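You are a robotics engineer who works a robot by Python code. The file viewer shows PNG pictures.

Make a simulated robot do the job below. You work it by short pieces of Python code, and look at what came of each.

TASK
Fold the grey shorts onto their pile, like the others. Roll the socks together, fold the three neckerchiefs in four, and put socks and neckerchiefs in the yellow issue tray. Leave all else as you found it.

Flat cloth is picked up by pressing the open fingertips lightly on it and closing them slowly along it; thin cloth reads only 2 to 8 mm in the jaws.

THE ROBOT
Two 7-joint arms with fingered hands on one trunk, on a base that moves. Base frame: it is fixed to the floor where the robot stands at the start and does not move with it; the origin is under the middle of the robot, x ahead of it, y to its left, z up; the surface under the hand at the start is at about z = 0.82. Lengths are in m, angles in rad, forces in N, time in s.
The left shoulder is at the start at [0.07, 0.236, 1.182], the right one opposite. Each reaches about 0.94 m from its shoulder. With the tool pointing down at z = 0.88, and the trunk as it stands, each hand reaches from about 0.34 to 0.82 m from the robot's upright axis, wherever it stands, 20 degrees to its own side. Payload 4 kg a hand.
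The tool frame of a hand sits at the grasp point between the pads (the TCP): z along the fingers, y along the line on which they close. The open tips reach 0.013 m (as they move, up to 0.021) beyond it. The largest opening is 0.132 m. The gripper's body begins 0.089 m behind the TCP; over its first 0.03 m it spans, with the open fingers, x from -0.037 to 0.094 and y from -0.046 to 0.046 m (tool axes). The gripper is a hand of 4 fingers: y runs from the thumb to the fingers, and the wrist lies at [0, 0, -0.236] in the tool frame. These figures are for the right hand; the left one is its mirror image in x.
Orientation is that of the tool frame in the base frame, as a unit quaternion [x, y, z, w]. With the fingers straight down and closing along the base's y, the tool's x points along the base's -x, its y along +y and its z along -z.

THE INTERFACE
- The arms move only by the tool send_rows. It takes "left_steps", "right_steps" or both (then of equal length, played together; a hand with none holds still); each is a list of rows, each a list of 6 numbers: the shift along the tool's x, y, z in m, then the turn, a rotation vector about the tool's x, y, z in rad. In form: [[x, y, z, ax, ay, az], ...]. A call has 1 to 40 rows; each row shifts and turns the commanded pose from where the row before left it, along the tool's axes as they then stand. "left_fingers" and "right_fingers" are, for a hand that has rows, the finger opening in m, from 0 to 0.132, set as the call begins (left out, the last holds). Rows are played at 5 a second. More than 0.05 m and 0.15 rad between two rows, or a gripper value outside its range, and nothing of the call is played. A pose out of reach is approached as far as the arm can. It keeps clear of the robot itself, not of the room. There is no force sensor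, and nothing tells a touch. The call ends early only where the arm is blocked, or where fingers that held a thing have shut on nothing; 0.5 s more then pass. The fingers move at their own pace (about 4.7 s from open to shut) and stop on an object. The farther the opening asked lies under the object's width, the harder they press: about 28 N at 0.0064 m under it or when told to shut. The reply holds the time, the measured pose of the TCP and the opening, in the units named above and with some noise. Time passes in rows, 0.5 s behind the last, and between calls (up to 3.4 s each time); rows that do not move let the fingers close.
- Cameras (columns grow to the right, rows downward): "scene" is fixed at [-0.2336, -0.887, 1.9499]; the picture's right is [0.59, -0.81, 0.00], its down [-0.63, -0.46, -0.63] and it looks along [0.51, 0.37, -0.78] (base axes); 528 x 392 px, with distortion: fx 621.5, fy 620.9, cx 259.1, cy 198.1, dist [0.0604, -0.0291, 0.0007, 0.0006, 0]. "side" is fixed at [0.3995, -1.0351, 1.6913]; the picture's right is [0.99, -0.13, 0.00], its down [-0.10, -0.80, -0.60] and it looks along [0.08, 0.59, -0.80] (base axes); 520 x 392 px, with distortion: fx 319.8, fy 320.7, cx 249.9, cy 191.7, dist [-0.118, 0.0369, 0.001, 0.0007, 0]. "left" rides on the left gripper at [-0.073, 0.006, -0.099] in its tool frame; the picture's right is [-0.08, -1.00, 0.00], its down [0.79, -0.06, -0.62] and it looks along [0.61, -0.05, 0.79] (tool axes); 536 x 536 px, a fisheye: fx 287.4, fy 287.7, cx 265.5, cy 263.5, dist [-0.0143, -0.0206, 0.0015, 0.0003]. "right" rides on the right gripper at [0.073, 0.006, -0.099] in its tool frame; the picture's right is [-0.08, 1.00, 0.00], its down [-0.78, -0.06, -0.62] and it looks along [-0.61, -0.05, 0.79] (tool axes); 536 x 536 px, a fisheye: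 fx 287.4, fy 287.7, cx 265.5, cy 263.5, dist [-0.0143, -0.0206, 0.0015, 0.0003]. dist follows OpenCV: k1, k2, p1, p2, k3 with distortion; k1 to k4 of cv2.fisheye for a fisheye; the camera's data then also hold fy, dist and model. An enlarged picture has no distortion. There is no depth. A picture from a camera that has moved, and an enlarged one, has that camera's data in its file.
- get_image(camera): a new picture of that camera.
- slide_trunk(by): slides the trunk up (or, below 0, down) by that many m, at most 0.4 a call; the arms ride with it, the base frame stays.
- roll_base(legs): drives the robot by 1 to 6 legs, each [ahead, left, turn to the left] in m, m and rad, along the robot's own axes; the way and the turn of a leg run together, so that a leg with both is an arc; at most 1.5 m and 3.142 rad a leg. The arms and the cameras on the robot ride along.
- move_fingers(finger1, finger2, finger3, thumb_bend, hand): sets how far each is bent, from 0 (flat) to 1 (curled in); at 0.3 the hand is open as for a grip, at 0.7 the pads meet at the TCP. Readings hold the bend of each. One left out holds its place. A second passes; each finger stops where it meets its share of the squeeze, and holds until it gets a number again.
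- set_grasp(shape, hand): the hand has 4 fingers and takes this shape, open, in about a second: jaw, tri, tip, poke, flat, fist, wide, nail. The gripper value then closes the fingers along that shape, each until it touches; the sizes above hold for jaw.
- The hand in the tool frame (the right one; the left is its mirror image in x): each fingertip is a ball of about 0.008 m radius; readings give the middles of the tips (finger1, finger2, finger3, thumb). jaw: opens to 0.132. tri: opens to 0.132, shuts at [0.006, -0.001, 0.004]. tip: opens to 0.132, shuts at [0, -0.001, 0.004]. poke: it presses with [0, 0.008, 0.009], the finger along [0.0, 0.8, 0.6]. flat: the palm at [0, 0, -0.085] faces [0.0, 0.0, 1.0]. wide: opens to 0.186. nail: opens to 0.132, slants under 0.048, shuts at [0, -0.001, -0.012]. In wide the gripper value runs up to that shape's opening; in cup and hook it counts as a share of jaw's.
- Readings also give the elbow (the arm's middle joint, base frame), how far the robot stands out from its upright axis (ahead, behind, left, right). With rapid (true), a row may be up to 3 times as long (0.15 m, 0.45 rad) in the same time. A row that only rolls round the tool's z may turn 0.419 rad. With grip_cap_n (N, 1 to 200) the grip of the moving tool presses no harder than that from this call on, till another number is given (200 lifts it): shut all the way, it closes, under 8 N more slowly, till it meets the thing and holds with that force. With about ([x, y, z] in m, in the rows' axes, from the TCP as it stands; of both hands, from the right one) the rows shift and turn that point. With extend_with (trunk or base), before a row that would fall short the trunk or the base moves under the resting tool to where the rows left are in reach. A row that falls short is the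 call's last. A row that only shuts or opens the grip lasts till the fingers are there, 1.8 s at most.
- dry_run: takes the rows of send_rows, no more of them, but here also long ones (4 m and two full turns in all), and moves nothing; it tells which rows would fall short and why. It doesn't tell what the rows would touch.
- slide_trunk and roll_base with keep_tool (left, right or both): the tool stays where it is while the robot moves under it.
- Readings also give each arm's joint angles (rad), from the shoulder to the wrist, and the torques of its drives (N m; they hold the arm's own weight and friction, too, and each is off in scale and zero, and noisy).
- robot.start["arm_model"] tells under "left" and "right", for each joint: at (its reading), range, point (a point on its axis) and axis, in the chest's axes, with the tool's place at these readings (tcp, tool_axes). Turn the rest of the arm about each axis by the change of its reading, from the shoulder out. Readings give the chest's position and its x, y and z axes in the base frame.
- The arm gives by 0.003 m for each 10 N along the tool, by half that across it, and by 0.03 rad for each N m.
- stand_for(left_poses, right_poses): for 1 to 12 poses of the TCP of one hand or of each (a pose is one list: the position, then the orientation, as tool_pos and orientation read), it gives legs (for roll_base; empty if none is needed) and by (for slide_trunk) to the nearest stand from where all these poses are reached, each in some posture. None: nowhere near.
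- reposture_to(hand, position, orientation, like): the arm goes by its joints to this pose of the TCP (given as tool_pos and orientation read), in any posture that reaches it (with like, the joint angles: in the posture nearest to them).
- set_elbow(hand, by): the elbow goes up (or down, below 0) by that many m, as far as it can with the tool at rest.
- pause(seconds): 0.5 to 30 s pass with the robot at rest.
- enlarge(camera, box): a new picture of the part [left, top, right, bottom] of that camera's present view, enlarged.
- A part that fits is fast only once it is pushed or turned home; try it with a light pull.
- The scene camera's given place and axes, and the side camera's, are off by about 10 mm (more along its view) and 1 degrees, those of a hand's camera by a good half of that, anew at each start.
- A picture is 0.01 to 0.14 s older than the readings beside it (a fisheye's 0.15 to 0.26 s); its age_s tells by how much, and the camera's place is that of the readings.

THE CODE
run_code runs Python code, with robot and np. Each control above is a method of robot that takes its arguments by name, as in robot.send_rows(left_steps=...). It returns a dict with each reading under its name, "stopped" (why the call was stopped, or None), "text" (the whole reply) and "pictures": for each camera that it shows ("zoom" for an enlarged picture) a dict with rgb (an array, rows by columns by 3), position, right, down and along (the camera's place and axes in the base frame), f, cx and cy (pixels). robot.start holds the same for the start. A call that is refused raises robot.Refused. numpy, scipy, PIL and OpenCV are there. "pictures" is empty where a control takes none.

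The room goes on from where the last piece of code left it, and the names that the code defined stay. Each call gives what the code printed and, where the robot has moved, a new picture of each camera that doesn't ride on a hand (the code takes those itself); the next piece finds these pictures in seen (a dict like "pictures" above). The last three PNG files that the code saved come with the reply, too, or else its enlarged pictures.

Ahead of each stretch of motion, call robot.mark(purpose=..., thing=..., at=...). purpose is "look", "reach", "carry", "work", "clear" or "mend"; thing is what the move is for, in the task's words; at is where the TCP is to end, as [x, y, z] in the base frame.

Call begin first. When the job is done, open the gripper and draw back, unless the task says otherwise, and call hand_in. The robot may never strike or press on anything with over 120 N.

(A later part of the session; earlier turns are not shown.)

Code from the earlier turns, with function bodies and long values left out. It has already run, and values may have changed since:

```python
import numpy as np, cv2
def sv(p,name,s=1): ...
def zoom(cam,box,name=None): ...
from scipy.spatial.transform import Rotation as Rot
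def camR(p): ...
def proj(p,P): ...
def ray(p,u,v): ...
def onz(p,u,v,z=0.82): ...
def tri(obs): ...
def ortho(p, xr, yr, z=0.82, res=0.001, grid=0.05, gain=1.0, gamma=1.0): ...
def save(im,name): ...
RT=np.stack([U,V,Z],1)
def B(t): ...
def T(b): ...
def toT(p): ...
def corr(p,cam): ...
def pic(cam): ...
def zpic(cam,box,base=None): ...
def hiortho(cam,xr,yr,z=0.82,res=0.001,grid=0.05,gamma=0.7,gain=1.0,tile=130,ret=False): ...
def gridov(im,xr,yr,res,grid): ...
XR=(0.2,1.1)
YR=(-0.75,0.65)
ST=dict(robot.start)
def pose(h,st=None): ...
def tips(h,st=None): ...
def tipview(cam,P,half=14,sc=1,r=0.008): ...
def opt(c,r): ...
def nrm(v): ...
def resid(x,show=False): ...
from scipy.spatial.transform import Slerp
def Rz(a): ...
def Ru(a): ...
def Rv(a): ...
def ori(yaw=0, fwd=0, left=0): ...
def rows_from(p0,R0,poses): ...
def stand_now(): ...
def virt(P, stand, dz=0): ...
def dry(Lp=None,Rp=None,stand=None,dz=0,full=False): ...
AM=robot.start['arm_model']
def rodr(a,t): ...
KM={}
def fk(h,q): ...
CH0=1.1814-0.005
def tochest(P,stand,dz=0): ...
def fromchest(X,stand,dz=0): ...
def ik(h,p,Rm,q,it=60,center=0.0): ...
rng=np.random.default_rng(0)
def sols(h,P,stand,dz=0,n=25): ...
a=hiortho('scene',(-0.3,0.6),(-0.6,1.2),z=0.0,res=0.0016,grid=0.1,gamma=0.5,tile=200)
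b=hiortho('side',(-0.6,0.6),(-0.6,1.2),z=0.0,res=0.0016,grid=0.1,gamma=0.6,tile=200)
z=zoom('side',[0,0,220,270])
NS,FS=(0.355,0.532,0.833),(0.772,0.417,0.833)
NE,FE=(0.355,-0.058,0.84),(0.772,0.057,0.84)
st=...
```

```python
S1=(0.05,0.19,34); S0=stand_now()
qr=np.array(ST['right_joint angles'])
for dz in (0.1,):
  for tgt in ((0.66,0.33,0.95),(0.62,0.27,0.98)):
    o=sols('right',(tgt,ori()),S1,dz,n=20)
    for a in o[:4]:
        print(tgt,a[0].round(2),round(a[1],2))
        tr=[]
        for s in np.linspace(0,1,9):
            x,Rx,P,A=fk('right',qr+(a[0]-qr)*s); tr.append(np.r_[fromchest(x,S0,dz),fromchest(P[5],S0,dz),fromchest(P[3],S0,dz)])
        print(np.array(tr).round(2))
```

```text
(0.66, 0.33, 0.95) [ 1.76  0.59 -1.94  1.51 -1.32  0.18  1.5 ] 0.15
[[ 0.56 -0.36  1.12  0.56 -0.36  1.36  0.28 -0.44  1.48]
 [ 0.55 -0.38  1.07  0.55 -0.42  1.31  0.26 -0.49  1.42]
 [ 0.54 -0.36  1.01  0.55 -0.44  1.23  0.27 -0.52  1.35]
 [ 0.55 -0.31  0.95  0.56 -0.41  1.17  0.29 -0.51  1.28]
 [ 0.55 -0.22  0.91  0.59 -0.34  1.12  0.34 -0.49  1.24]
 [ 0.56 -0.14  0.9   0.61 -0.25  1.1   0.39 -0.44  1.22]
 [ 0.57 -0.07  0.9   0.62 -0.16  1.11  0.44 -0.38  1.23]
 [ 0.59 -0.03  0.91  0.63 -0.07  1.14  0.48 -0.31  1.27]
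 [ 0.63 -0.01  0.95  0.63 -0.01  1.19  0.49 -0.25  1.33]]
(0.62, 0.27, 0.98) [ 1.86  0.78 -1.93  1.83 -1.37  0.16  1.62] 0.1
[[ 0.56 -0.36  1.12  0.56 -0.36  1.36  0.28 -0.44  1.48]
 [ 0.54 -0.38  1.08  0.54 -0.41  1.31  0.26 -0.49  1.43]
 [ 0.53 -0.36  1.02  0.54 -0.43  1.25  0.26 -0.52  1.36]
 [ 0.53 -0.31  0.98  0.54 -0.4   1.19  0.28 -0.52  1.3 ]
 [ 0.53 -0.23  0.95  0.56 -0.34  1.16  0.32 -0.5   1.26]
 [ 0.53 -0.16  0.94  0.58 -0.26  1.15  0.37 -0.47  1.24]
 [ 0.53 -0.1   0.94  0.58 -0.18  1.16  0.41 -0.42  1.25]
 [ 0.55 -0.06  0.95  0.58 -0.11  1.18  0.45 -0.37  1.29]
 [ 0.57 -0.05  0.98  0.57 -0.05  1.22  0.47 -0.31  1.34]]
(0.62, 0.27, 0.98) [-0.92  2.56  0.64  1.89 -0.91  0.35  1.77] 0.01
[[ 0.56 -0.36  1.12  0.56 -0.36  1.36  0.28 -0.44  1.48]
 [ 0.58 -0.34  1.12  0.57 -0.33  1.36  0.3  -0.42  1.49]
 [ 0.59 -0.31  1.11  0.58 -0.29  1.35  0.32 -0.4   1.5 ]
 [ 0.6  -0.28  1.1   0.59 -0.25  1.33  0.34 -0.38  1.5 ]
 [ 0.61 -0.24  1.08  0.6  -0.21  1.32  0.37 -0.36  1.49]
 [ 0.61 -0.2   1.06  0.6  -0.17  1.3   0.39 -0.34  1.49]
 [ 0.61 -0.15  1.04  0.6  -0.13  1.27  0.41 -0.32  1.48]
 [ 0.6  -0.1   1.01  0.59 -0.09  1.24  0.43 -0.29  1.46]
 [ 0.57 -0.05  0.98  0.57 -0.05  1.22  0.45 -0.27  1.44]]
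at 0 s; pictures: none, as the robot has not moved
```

```python
from scipy.interpolate import PchipInterpolator, CubicSpline
CMD={}
def upd(r):
    global ST
    for k,v in r.items():
        if k not in('pictures','text'): ST[k]=v
    if r.get('stopped'): print('STOPPED:',r['stopped'])
    return r
def sync(*hs):
    for h in hs or('left','right'): CMD[h]=pose(h)
def rep(*hs):
    for h in hs or('left','right'):
        p,Rm=pose(h); c=CMD.get(h,(p,Rm))
        print(h,'p',p.round(4),'dev',((p-c[0])*1000).round(1),'rot',np.round(Rot.from_matrix(Rm@c[1].T).as_rotvec(),3),'w',ST[h+'_grip_width'],'q',np.round(ST[h+'_joint angles'],2),'elb',T(ST[h+'_elbow']).round(2))
def mark(purpose,thing,at): robot.mark(purpose=purpose,thing=thing,at=[float(a) for a in B(at)])
def plan(W,v=0.035,w=0.11,n=None,ease=True,start=None):
    # W: hand -> list of (p,R), equal lengths
    start=start or CMD
    W={h:[start[h]]+[(np.asarray(p,float),Rm) for p,Rm in W[h]] for h in W}
    m=len(next(iter(W.values()))); t=[0]
    for i in range(1,m):
        t.append(t[-1]+max(1e-3,*[max(np.linalg.norm(W[h][i][0]-W[h][i-1][0])/v,Rot.from_matrix(W[h][i][1]@W[h][i-1][1].T).magnitude()/w) for h in W]))
    t=np.array(t); N=n or max(1,int(np.ceil(t[-1]+(1.6 if ease and t[-1]>1.5 else 0))))
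    while True:
        sp=np.ones(N)
        if ease and N>=4: sp[0]=sp[-1]=0.4; sp[1]=sp[-2]=0.8
        s=np.cumsum(sp)/sp.sum()*t[-1]; s[-1]=t[-1]; out={}; ok=True
        for h in W:
            P=PchipInterpolator(t,np.array([a[0] for a in W[h]]))(s); Rs=Slerp(t,Rot.from_matrix(np.array([a[1] for a in W[h]])))(np.clip(s,0,t[-1])).as_matrix()
            out[h]=list(zip(P,Rs)); rr=np.array(rows_from(*start[h],out[h]))
            if np.linalg.norm(rr[:,:3],axis=1).max()>0.049 or np.linalg.norm(rr[:,3:],axis=1).max()>0.148: ok=False
        if ok: return out
        N+=1
def play(path,lf=None,rf=None,**kw):
    N=len(next(iter(path.values())))
    for a in range(0,N,40):
        k=dict(kw)
        for h in path: k[h+'_steps']=rows_from(*CMD[h],path[h][a:a+40])
        if lf is not None: k['left_fingers']=lf
        if rf is not None: k['right_fingers']=rf
        r=upd(robot.send_rows(**k))
        for h in path: CMD[h]=path[h][a:a+40][-1]
        extra=[l for l in r['text'].split('\n') if ('short' in l or 'block' in l or 'stop' in l)]
        if extra or r.get('stopped'):
            print('NOTE',extra); return r
    return r
def chk(path):
    N=len(next(iter(path.values()))); st=max(1,int(np.ceil(N/40))); idx=sorted(set(list(range(st-1,N,st))+[N-1]))[-40:]
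    r=robot.dry_run(**{h+'_steps':rows_from(*CMD[h],[path[h][i] for i in idx]) for h in path})
    bad=[l for l in r['text'].split('\n') if 'fingertips at' not in l]
    return bad
def go(L=None,R=None,lf=None,rf=None,v=0.035,w=0.11,n=None,ease=True,test=True,**kw):
    W={h:x for h,x in(('left',L),('right',R)) if x}
    path=plan(W,v,w,n,ease)
    if test:
        bad=chk(path)
        if any('short' in b and 'would fall short' in b and 'no row' not in b for b in bad): print('NOT MOVED',bad); raise RuntimeError('dry run')
    return play(path,lf,rf,**kw)
def drive(st,**kw):
    s0=stand_now(); d=Rz(-s0[2])@np.array([st[0]-s0[0],st[1]-s0[1],0]); a=np.radians(st[2]-s0[2])
    if abs(a)>1e-4:   # arc: chord -> body-frame way
        M=np.array([[np.sin(a),-(1-np.cos(a))],[1-np.cos(a),np.sin(a)]])/a; d=np.linalg.solve(M,d[:2])
    r=upd(robot.roll_base(legs=[[float(d[0]),float(d[1]),float(a)]],**kw)); sync(); print('stand',stand_now()); return r
def repost(h,P,like):
    r=upd(robot.reposture_to(hand=h,position=[float(a) for a in B(P[0])],orientation=[float(a) for a in Rot.from_matrix(RT@P[1]).as_quat()],like=[float(a) for a in like])); sync(h); return r
print(robot.get_image(camera='side').keys())
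mark('reach','grey shorts',(0.66,0.33,0.95))
r=upd(robot.slide_trunk(by=0.1)); sync(); print(ST['chest position'])
P=virt(((0.66,0.33,0.95),ori()),S1)
r=repost('right',P,[1.76,0.59,-1.94,1.51,-1.32,0.18,1.5]); rep(); print(r['text'])
```

```text
dict_keys(['stopped', 'text', 'taken', 'pictures'])
[0.0046, -0.0031, 1.2811]
left p [0.5462 0.114  1.1418] dev [-0.4  0.   1.2] rot [0. 0. 0.] w 0.1318 q [ 2.21 -0.18 -2.05  1.18 -1.27  0.81 -1.82] elb [0.28 0.26 1.47]
right p [ 0.6264 -0.0057  0.9502] dev [0. 0. 0.] rot [0. 0. 0.] w 0.1319 q [ 1.77  0.58 -1.94  1.52 -1.31  0.18  1.52] elb [ 0.49 -0.25  1.33]
time_s: 7.0
left_tool_pos: [0.552, -0.0816, 1.1418]
left_orientation: [0.004, 1.0, 0.003, -0.002]
left_grip_width: 0.1318
left_shape: jaw
left_bend: [0.3, 0.3, 0.3, 0.3]
left_fingertips: [[-0.0224, 0.0735, 0.0052], [0.0004, 0.074, 0.0053], [0.0229, 0.0747, 0.0051], [0.0003, -0.0763, 0.0036]]
left_joint angles: [2.213, -0.183, -2.054, 1.178, -1.269, 0.806, -1.822]
left_joint torques: [19.11, 6.89, 5.38, -7.94, 0.14, 0.02, -0.22]
left_elbow: [0.3478, 0.1449, 1.4711]
right_tool_pos: [0.5859, -0.2216, 0.9502]
right_orientation: [0.292, 0.957, 0.0, -0.001]
right_grip_width: 0.1319
right_shape: jaw
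right_bend: [0.3, 0.3, 0.3, 0.3]
right_fingertips: [[0.0223, 0.0746, 0.0044], [-0.0003, 0.073, 0.0051], [-0.0229, 0.074, 0.0046], [-0.001, -0.0751, 0.0045]]
right_joint angles: [1.77, 0.583, -1.944, 1.517, -1.314, 0.176, 1.518]
right_joint torques: [21.67, -2.28, 8.26, -0.64, -0.05, 0.21, 0.09]
right_elbow: [0.372, -0.402, 1.3309]
trunk travel left (down, up): [-0.761, 0.179]
robot x, y, heading: [0.0011, 0.0016, 0.003]
stands out: [0.66, 0.29, 0.3, 0.49]
chest position: [0.0052, -0.0017, 1.2811]
chest axes: [[1.0, 0.0, -0.0041], [0.0, 1.0, 0.0014], [0.0041, -0.0014, 1.0]]
at 7 s; pictures: scene, side
```

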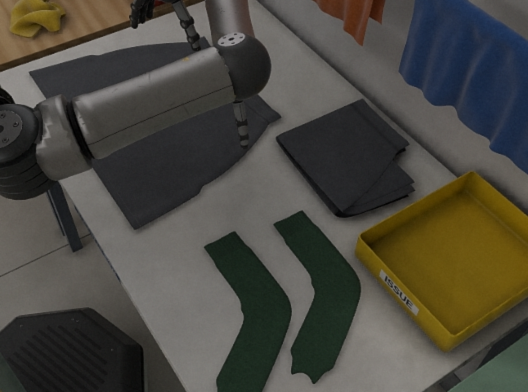

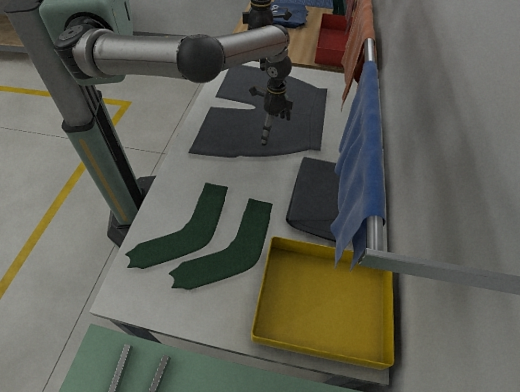

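```python
PILE={}
PILE['scene']=zpic('scene',[265,88,430,225]); PILE['side']=zpic('side',[275,145,365,250]); 
def g(im,gm=0.6,s=1):
    im=(np.clip((np.asarray(im)/255.)**gm,0,1)*255).astype(np.uint8)
    return cv2.resize(im,None,fx=s,fy=s,interpolation=cv2.INTER_CUBIC) if s!=1 else im
save(g(PILE['scene']['rgb'],0.5,2),'a.png')
save(g(PILE['side']['rgb'],0.55,2),'b.png')
PILE['right']=pic('right'); save(g(PILE['right']['rgb'],0.6,2),'c.png')
REF={'scene':hiortho('scene',XR,YR,grid=0,tile=200),'side':hiortho('side',XR,YR,grid=0)}
```

```text
at 7 s; pictures: a.png, b.png, c.png
```

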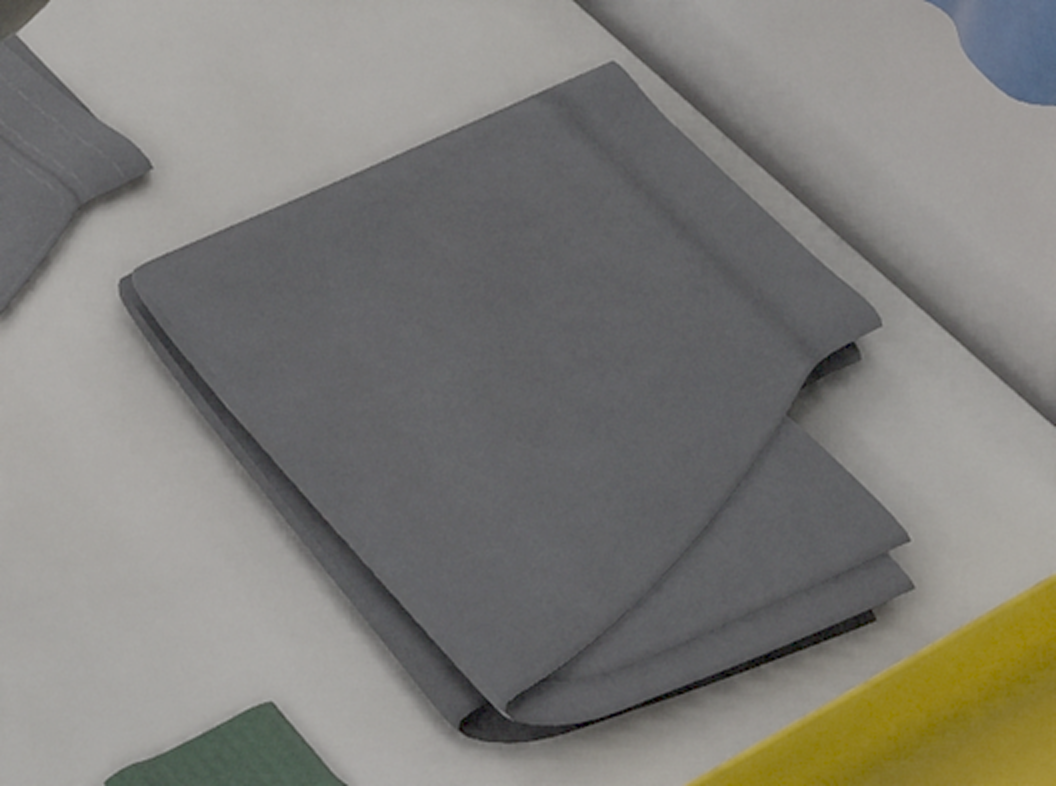

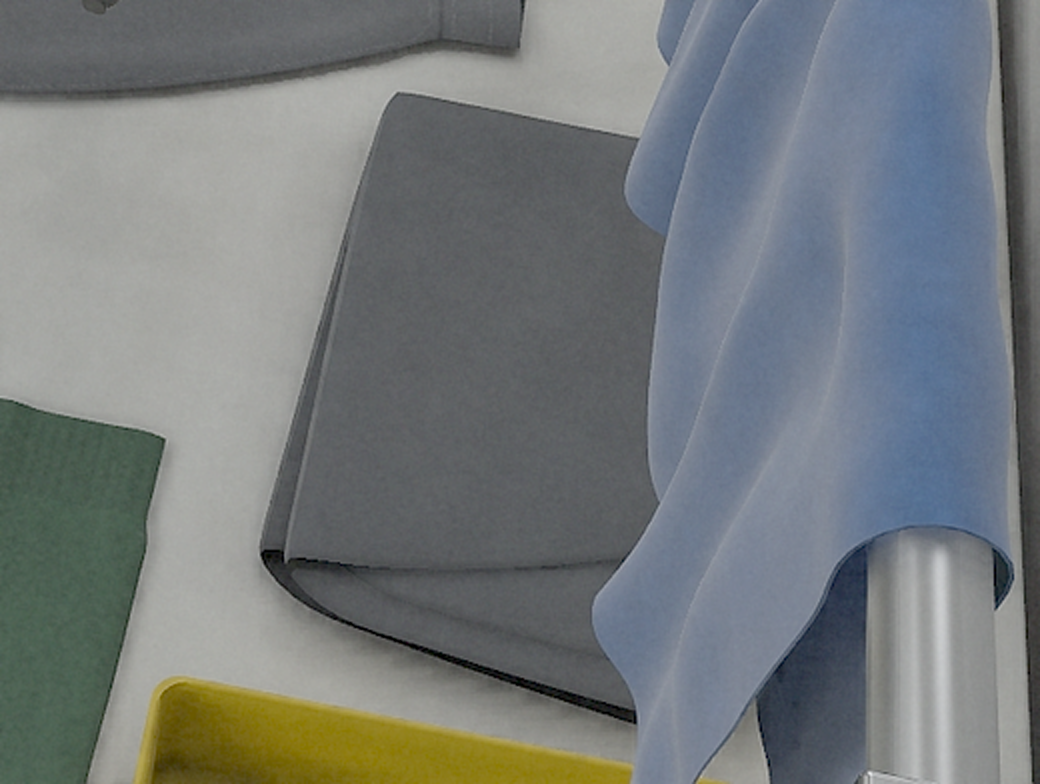

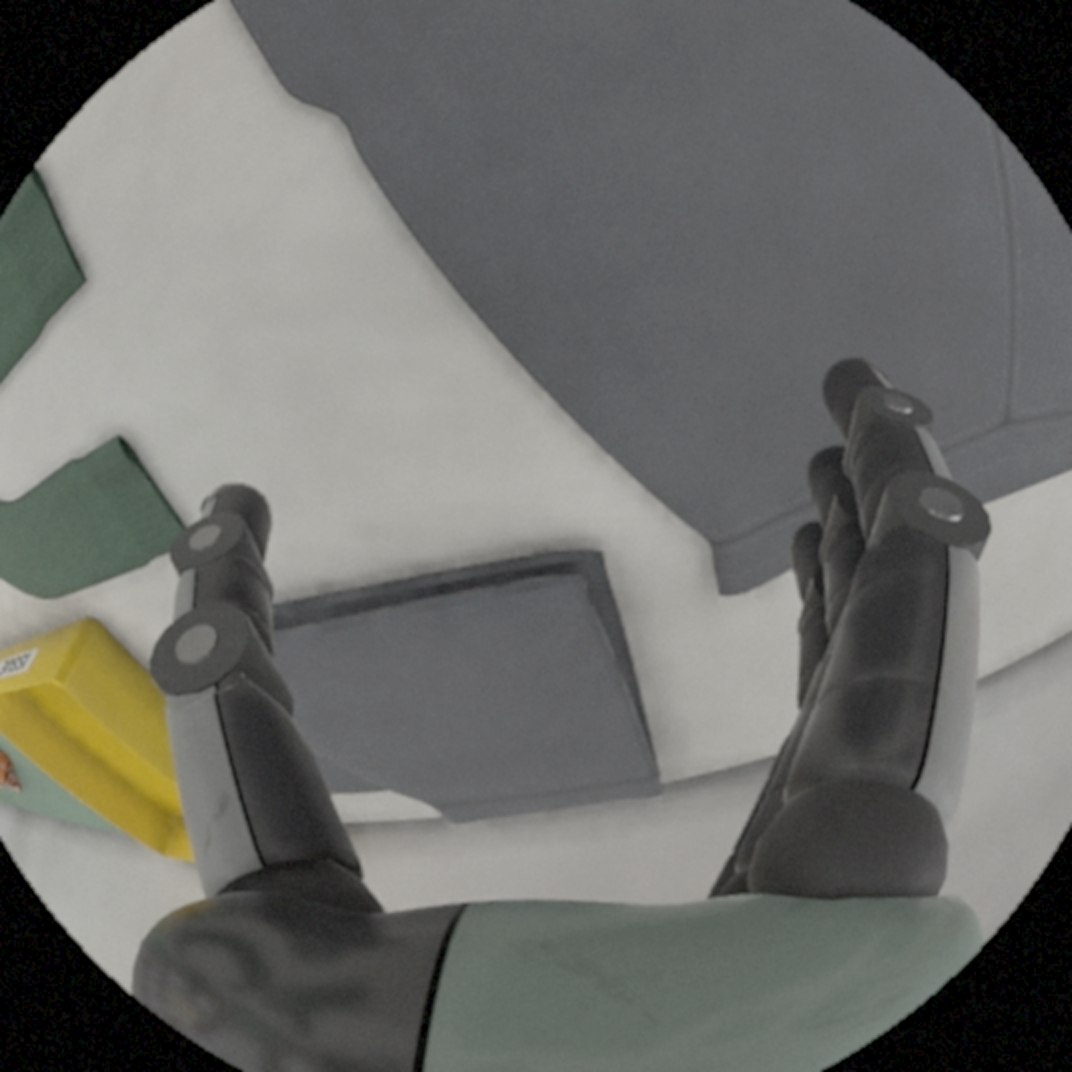

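```python
ps,pd,pr=PILE['scene'],PILE['side'],PILE['right']
print('waist L',tri([(ps,306,31),(pr,331,396.5)]))
print('waist R',tri([(ps,441,161.5),(pr,224,410)]))
print('near L top',tri([(ps,67,135),(pd,199,46.5),(pr,291.5,287)]))
print('near R top',tri([(ps,253,355),(pd,143,281)]))
print('near R low',tri([(ps,230,364),(pd,130.5,276)]))
print('leg corners',onz(ps,455,270,0.835),onz(ps,457,293,0.83),onz(ps,438,309,0.822))
mark('reach','grey shorts',(0.66,0.33,0.95))
r=drive(S1); rep()
```

```text
waist L (array([ 1.0127, -0.0231,  0.8407]), [0.0032751211872690295, 0.00327512118726914])
waist R (array([ 1.0047, -0.2166,  0.8432]), [0.003308839002455052, 0.0033088390024547804])
near L top (array([ 0.7466, -0.021 ,  0.8439]), [0.0008522194012348924, 0.0008120332571770681, 0.0007555737431951041])
near R top (array([ 0.734, -0.298,  0.845]), [0.00040009658362495816, 0.00040009658362493317])
near R low (array([ 0.7228, -0.2859,  0.8287]), [0.0009404119903597136, 0.0009404119903597731])
leg corners [ 0.9343 -0.3133  0.835 ] [ 0.9227 -0.33    0.83  ] [ 0.904  -0.3303  0.822 ]
stand [ 0.0522  0.1844 33.8937]
left p [0.5545 0.4289 1.1419] dev [0. 0. 0.] rot [0. 0. 0.] w 0.1318 q [ 2.21 -0.18 -2.05  1.18 -1.27  0.81 -1.82] elb [0.26 0.5  1.47]
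right p [0.6604 0.3308 0.9499] dev [0. 0. 0.] rot [0. 0. 0.] w 0.1319 q [ 1.77  0.58 -1.94  1.52 -1.31  0.18  1.52] elb [0.58 0.06 1.33]
at 9 s; pictures: scene, side
```

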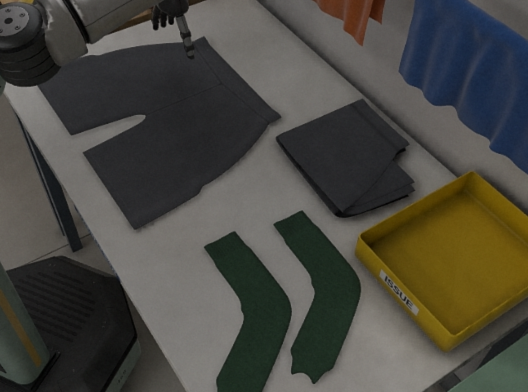

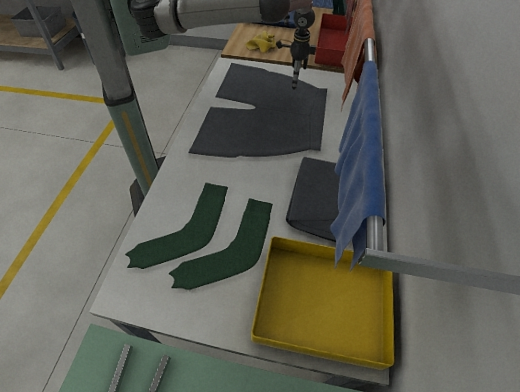

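```python
mark('reach','grey shorts',(0.355,0.528,0.84))
Lw=[((0.42,0.50,0.97),ori(10)),((0.355,0.528,0.868),ori())]
Rw=[((0.73,0.39,0.905),ori()),((0.772,0.413,0.868),ori())]
print(chk(plan({'left':Lw,'right':Rw})))
```

```text
['every row is in reach']
at 9 s; pictures: scene, side
```

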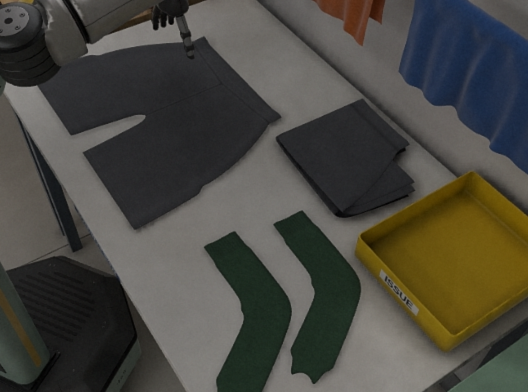

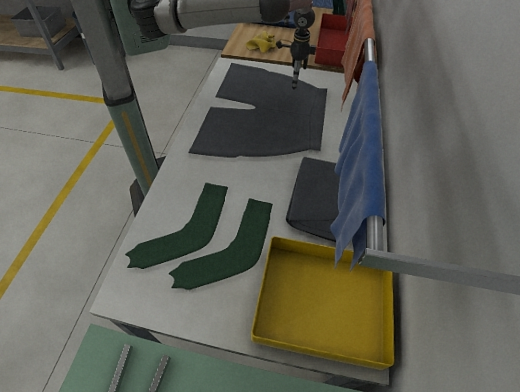

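```python
def go(L=None,R=None,lf=None,rf=None,v=0.035,w=0.11,n=None,ease=True,test=True,**kw):
    W={h:x for h,x in(('left',L),('right',R)) if x}
    path=plan(W,v,w,n,ease)
    if test:
        bad=chk(path)
        if bad!=['every row is in reach']: print('NOT MOVED',bad); raise RuntimeError('dry run')
    return play(path,lf,rf,**kw)
r=go(Lw,Rw,lf=0.05,rf=0.05); rep()
for h in('left','right'): print(h,ST[h+'_fingertips'],ST[h+'_bend'],ST[h+'_joint torques'])
def handviews(name='h.png',s=1.5,gm=0.7,hs=('left','right')):
    save(np.hstack([g(pic(h)['rgb'],gm,s) for h in hs]),name)
handviews()
def local(cam,c,half=0.12,z=0.824,res=0.0005,hi=False,marks=(),grid=0.02):
    xr=(c[0]-half,c[0]+half);yr=(c[1]-half,c[1]+half)
    im=hiortho(cam,xr,yr,z=z,res=res,grid=grid,tile=70) if hi else ortho(pic(cam),xr,yr,z=z,res=res,grid=grid,gamma=0.7)
    for X in marks: cv2.circle(im,(int((yr[1]-X[1])/res),int((xr[1]-X[0])/res)),int(0.008/res),(255,0,0),1,cv2.LINE_AA)
    return im[:int(2*half/res)-1,:int(2*half/res)-1]
save(np.vstack([np.hstack([local(h,pose(h)[0],marks=tips(h)),local('side',pose(h)[0],hi=True,marks=tips(h))]) for h in('left','right')]),'a.png')
```

```text
left p [0.3533 0.5284 0.8689] dev [-1.7  0.4  0.9] rot [0.006 0.001 0.001] w 0.0502 q [ 1.84  0.37 -2.26  2.   -0.94 -0.   -2.19] elb [0.19 0.69 1.35]
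right p [0.771  0.4143 0.8684] dev [-1.   1.3  0.4] rot [ 0.009  0.004 -0.001] w 0.0502 q [ 1.54  0.01 -2.52  0.43 -0.99  0.81  1.29] elb [0.52 0.24 1.24]
left [[-0.0233, 0.0331, 0.0052], [0.0004, 0.0333, 0.005], [0.0233, 0.0329, 0.0047], [-0.0001, -0.0353, 0.0039]] [0.55, 0.55, 0.55, 0.55] [18.51, 1.05, 7.26, -2.56, 0.09, 0.02, -0.17]
right [[0.0228, 0.0332, 0.0053], [0.0001, 0.0329, 0.004], [-0.0231, 0.0334, 0.0049], [0.0, -0.0343, 0.0033]] [0.55, 0.55, 0.55, 0.55] [27.8, -0.41, 1.68, -4.55, -0.03, 0.13, 0.1]
at 13 s; pictures: scene, side, h.png, a.png
```

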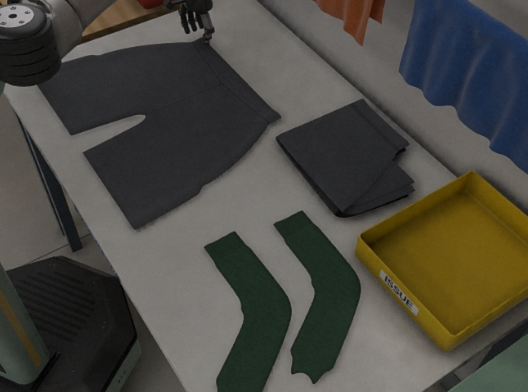

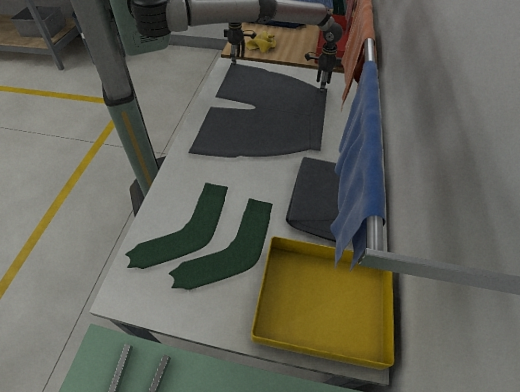

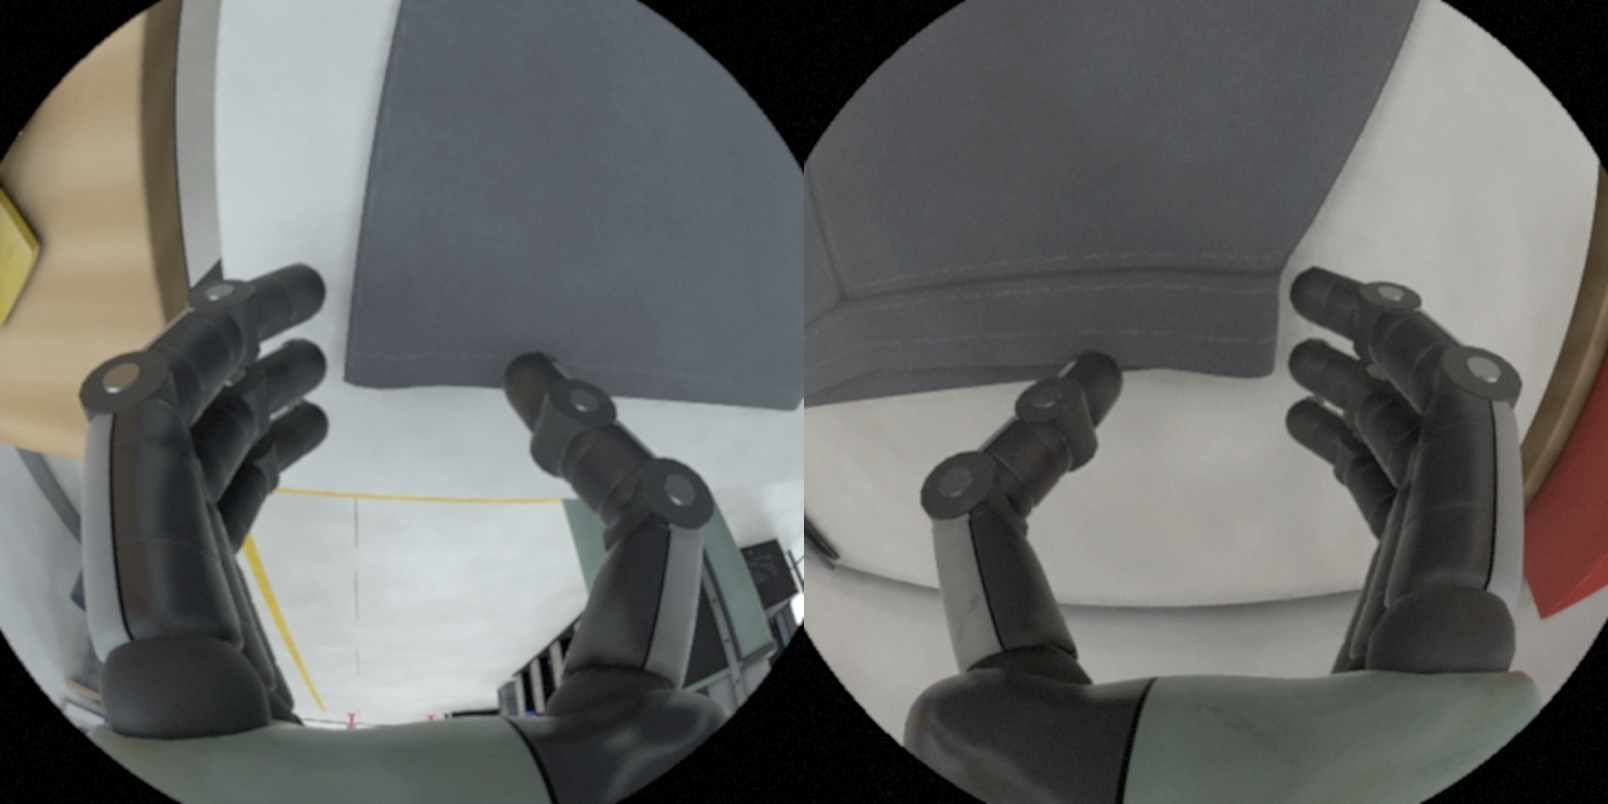

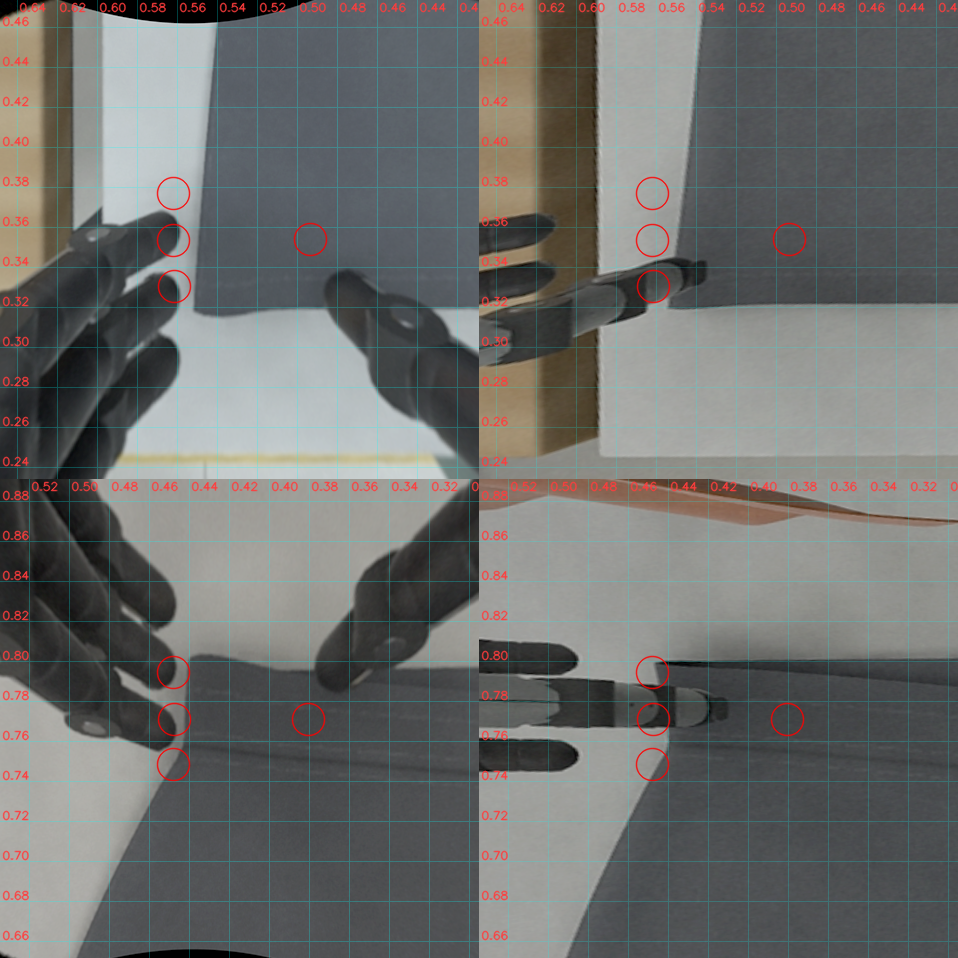

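```python
r=go([((0.355,0.528,0.8325),ori())],[((0.770,0.414,0.8325),ori())],v=0.012); rep()
for h in('left','right'): print(h,ST[h+'_fingertips'],ST[h+'_bend'],ST[h+'_joint torques'])
handviews()
```

```text
NOT MOVED ['right hand would fall short: row 1 (row 1: joint 3 at its end (1 is at the shoulder); short by 0.005 m and 0.0 rad; another posture of the arm reaches the last pose; with extend_with the robot looks for a place from which the rows are in reach)']
Traceback (most recent call last):
  File "code20", line 2, in <module>
    r=go([((0.355,0.528,0.8325),ori())],[((0.770,0.414,0.8325),ori())],v=0.012); rep()
  File "code19", line 7, in go
    if bad!=['every row is in reach']: print('NOT MOVED',bad); raise RuntimeError('dry run')
                                                               ^^^^^^^^^^^^^^^^^^^^^^^^^^^^^
RuntimeError: dry run
at 13 s; pictures: scene, side
```

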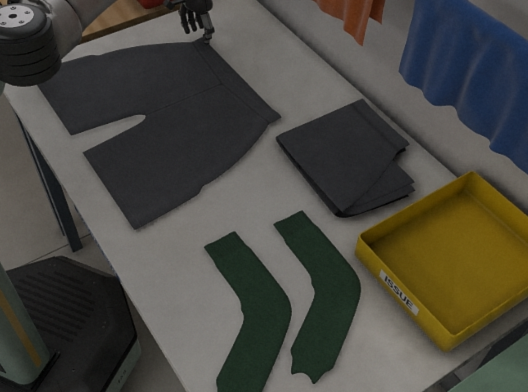

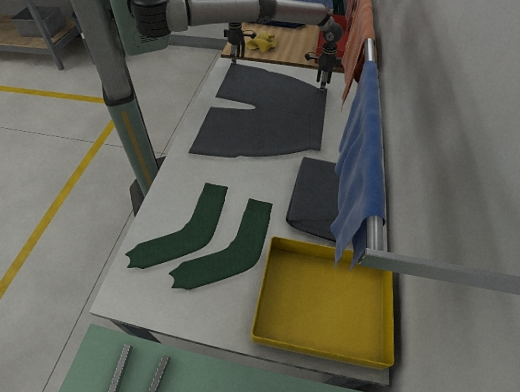

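```python
def trunk(by,**kw):
    r=upd(robot.slide_trunk(by=float(by),**kw))
    for h in CMD:
        if kw.get('keep_tool') not in(h,'both'): CMD[h]=(CMD[h][0]+[0,0,by],CMD[h][1])
    return r
trunk(-0.029); rep()
r=go([((0.355,0.528,0.8325),ori())],[((0.769,0.413,0.8325),ori())],n=2); rep()
for h in('left','right'): print(h,ST[h+'_fingertips'],ST[h+'_bend'],ST[h+'_joint torques'])
handviews()
```

```text
left p [0.3534 0.5276 0.8407] dev [-1.6 -0.4  1.7] rot [ 0.006 -0.001  0.001] w 0.0502 q [ 1.84  0.37 -2.25  2.   -0.95 -0.   -2.19] elb [0.19 0.69 1.32]
right p [0.7712 0.4143 0.8396] dev [-0.8  1.3  0.6] rot [ 0.008  0.001 -0.001] w 0.0502 q [ 1.54  0.01 -2.53  0.43 -0.98  0.82  1.3 ] elb [0.52 0.24 1.22]
left p [0.3535 0.5271 0.8346] dev [-1.5 -0.9  2.1] rot [0.    0.    0.001] w 0.05 q [ 1.78  0.39 -2.2   1.98 -0.99 -0.03 -2.22] elb [0.19 0.7  1.3 ]
right p [0.7685 0.4139 0.8355] dev [-0.5  0.9  3. ] rot [ 0.006 -0.001 -0.001] w 0.0502 q [ 1.53  0.01 -2.52  0.44 -0.98  0.8   1.3 ] elb [0.52 0.24 1.21]
left [[-0.0233, 0.0331, 0.0052], [0.0004, 0.0333, 0.005], [0.0233, 0.0329, 0.0047], [-0.0001, -0.0347, 0.0023]] [0.55, 0.55, 0.55, 0.55] [17.76, 1.02, 6.61, -2.35, 0.11, 0.09, -0.27]
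right [[0.0228, 0.0332, 0.0053], [0.0001, 0.0329, 0.004], [-0.0231, 0.0334, 0.0049], [0.0005, -0.0336, 0.0034]] [0.55, 0.55, 0.55, 0.55] [23.37, -1.45, 0.7, -3.32, -0.08, 0.54, 0.26]
at 15 s; pictures: scene, side, h.png
```

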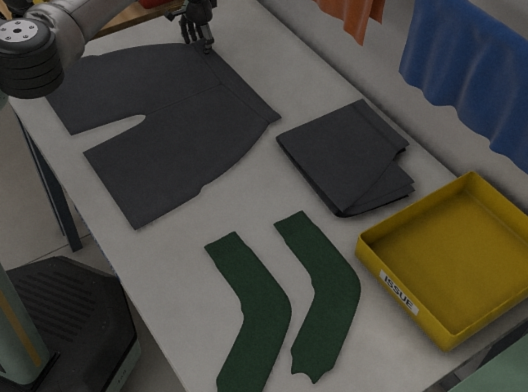

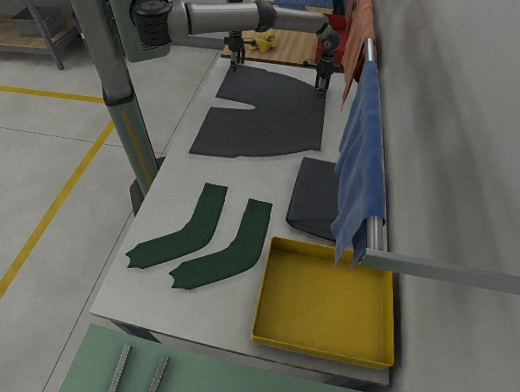

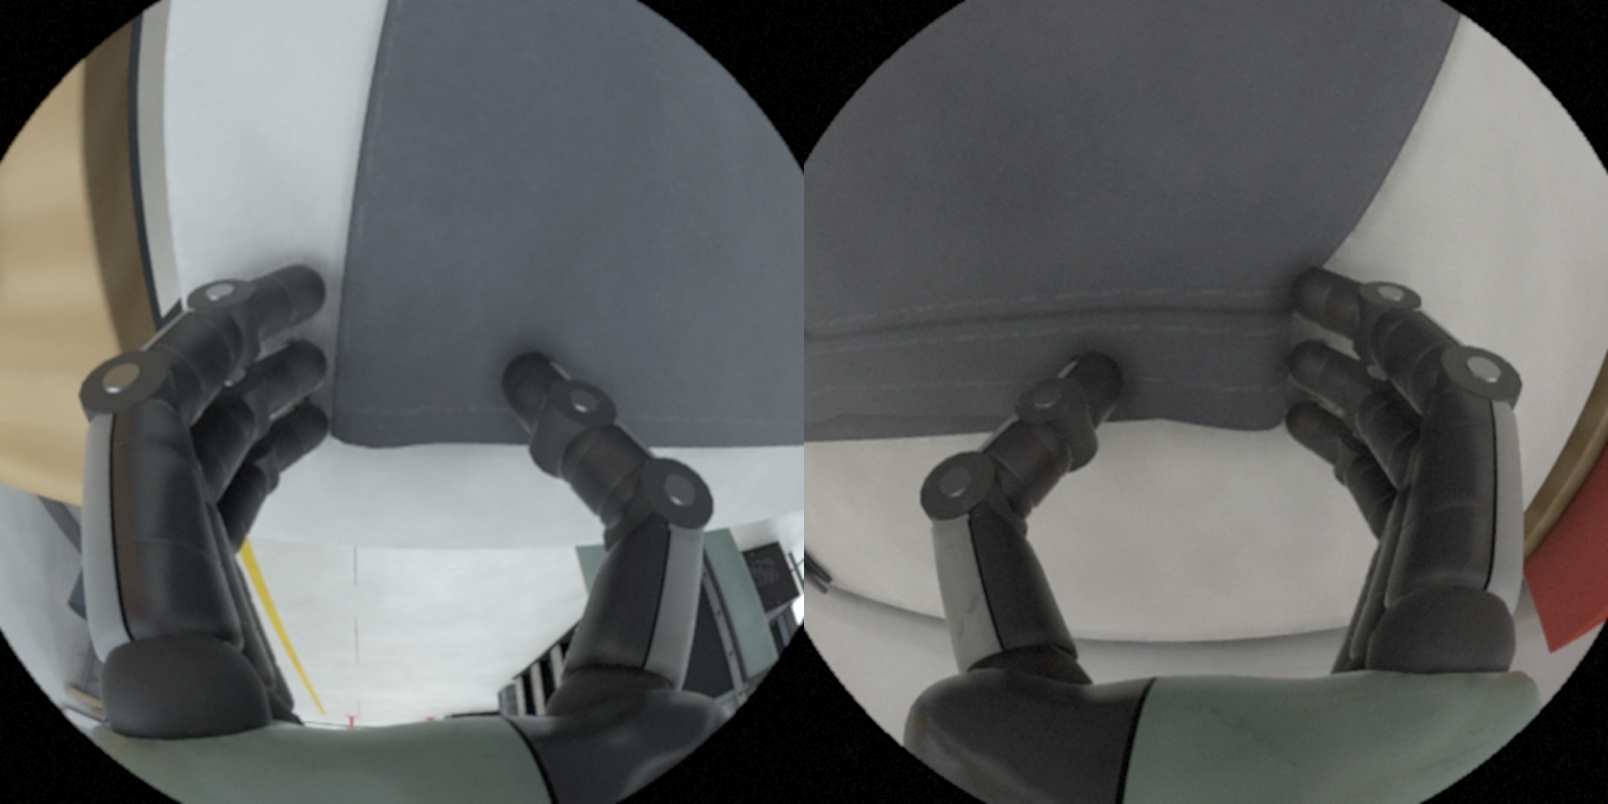

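```python
def pinch_path(h,d,n=9,dz=0.0):
    p,Rm=CMD[h]; return [(p+np.asarray(d)*min(1,(i+1)/(n-1))+[0,0,dz*min(1,(i+1)/2)],Rm) for i in range(n+2)]
r=play({'left':pinch_path('left',(0,-0.02,0),dz=-0.0015),'right':pinch_path('right',(0,-0.02,0))},lf=0.0,rf=0.0); rep()
for h in('left','right'): print(h,ST[h+'_fingertips'],ST[h+'_bend'],ST[h+'_joint torques'])
handviews()
```

```text
left p [0.3542 0.5072 0.8343] dev [-0.8 -0.8  3.3] rot [ 0.    -0.002  0.001] w 0.0016 q [ 1.77  0.36 -2.18  1.99 -1.   -0.04 -2.17] elb [0.2  0.69 1.3 ]
right p [0.7675 0.3942 0.8366] dev [-1.5  1.2  4.1] rot [ 0.006 -0.001  0.001] w 0.0009 q [ 1.57  0.11 -2.38  0.59 -1.03  0.65  1.25] elb [0.54 0.21 1.23]
left [[-0.0233, 0.0, 0.0037], [0.0001, 0.0057, 0.0058], [0.023, -0.0022, 0.0019], [-0.0003, -0.0128, 0.0018]] [0.73, 0.71, 0.74, 0.66] [16.32, 0.55, 5.31, -2.11, -0.6, -0.07, -0.19]
right [[0.0235, 0.0025, 0.0053], [-0.0002, 0.0083, 0.0051], [-0.0228, 0.0013, 0.0046], [-0.0004, -0.0148, 0.0025]] [0.72, 0.7, 0.73, 0.67] [22.79, -0.13, 2.2, -3.25, 0.33, -0.13, 0.01]
at 18 s; pictures: scene, side, h.png
```

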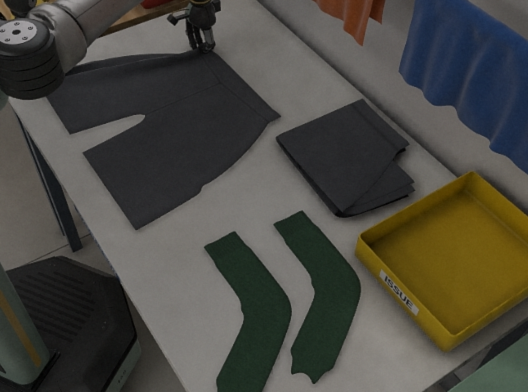

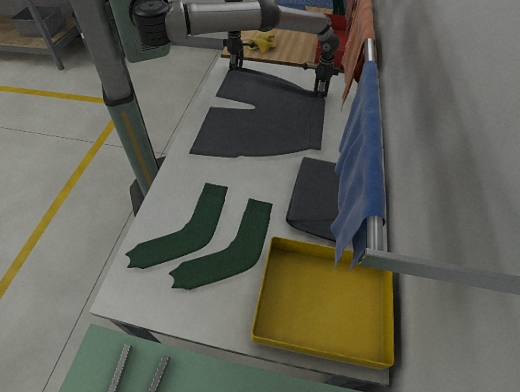

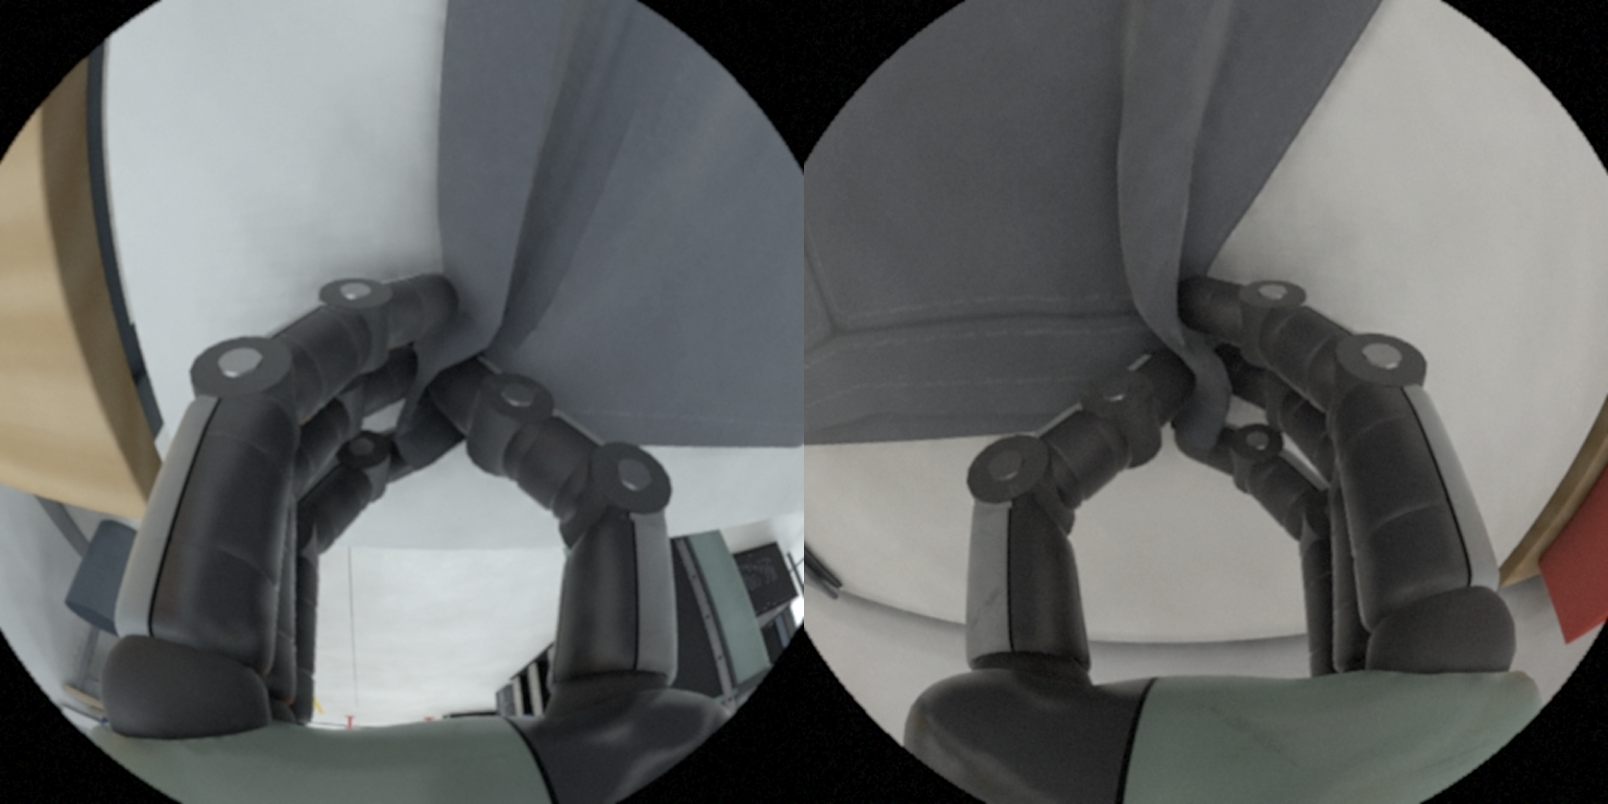

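```python
for st in((0.052,-0.035,34),(0.052,-0.08,34),(0.052,-0.13,34)):
    off=np.array([0,st[1]-stand_now()[1],0])
    Lp=[((0.354,0.38,0.99)+off,ori()),((0.354,0.05,0.93),ori(0,0,10)),((0.354,-0.02,0.85),ori(0,0,20))]
    Rp=[((0.765,0.35,0.905)+off,ori()),((0.765,0.11,0.88),ori(0,0,10)),((0.767,0.094,0.85),ori(0,0,20))]
    print(st,[l for l in dry(Lp,Rp,stand=st).split('\n') if 'fingertips' not in l])
```

```text
(0.052, -0.035, 34) ['left hand would fall short: row 3 (row 3: joint 2, 5 at its end (1 is at the shoulder); short by 0.08 m and 0.14 rad; no clear posture reaches the last pose from here; it does with the base -0.071 m ahead and -0.071 to the left and the trunk moved by 0.15; it does with the tool turned by [-0.489, 0.175, 0.0] rad about the base axes; with extend_with the robot looks for a place from which the rows are in reach)']
(0.052, -0.08, 34) ['left hand would fall short: row 3 (row 3: joint 2, 5 at its end (1 is at the shoulder); short by 0.048 m and 0.07 rad; the last pose is in reach with the trunk moved by -0.5 m; with extend_with the robot looks for a place from which the rows are in reach)']
(0.052, -0.13, 34) ['left hand would fall short: row 3 (row 3: joint 2, 5 at its end (1 is at the shoulder); short by 0.013 m and 0.017 rad; the last pose is in reach with the trunk moved by 0.15 m; with extend_with the robot looks for a place from which the rows are in reach)']
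at 18 s; pictures: scene, side
```

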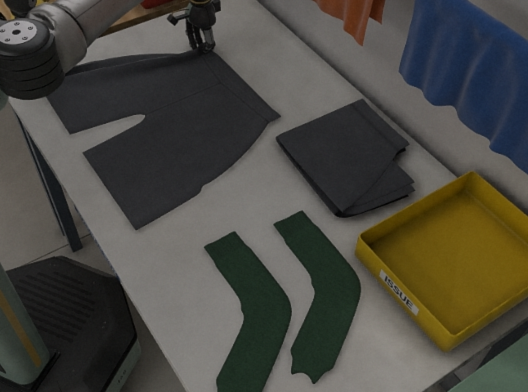

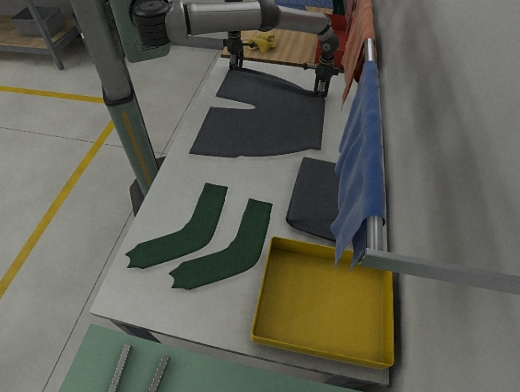

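```python
st=(0.052,-0.20,34); off=np.array([0,st[1]-stand_now()[1],0])
Lp=[((0.354,0.43,0.985)+off,ori(0,0,10)),((0.354,-0.02,0.85),ori(0,0,20)),((0.354,-0.09,0.84),ori(0,0,5))]
Rp=[((0.765,0.125,0.905),ori(0,8,25)),((0.767,0.094,0.85),ori(0,8,25)),((0.767,0.02,0.84),ori(0,0,10))]
res=[l for l in dry(Lp,Rp,stand=st).split('\n') if 'fingertips' not in l]; print(res)
mark('work','grey shorts',(0.354,-0.02,0.85))
r=go([((0.354,0.495,0.875),ori()),((0.354,0.43,0.985),ori(0,0,10))],[((0.767,0.386,0.862),ori(0,2,5)),((0.765,0.345,0.905),ori(0,8,25))],v=0.028); rep()
handviews()
```

```text
['every row is in reach']
left p [0.3523 0.429  0.9854] dev [-1.7 -1.   0.4] rot [-0.002 -0.     0.003] w 0.0 q [ 2.13  0.1  -1.95  2.16 -1.19  0.27 -1.74] elb [0.22 0.6  1.43]
right p [0.762  0.3433 0.9054] dev [-3.  -1.7  0.4] rot [ 0.007  0.001 -0.002] w 0.0 q [ 1.69  0.85 -1.97  1.5  -0.8   0.09  1.32] elb [ 0.58 -0.03  1.27]
at 20 s; pictures: scene, side, h.png
```

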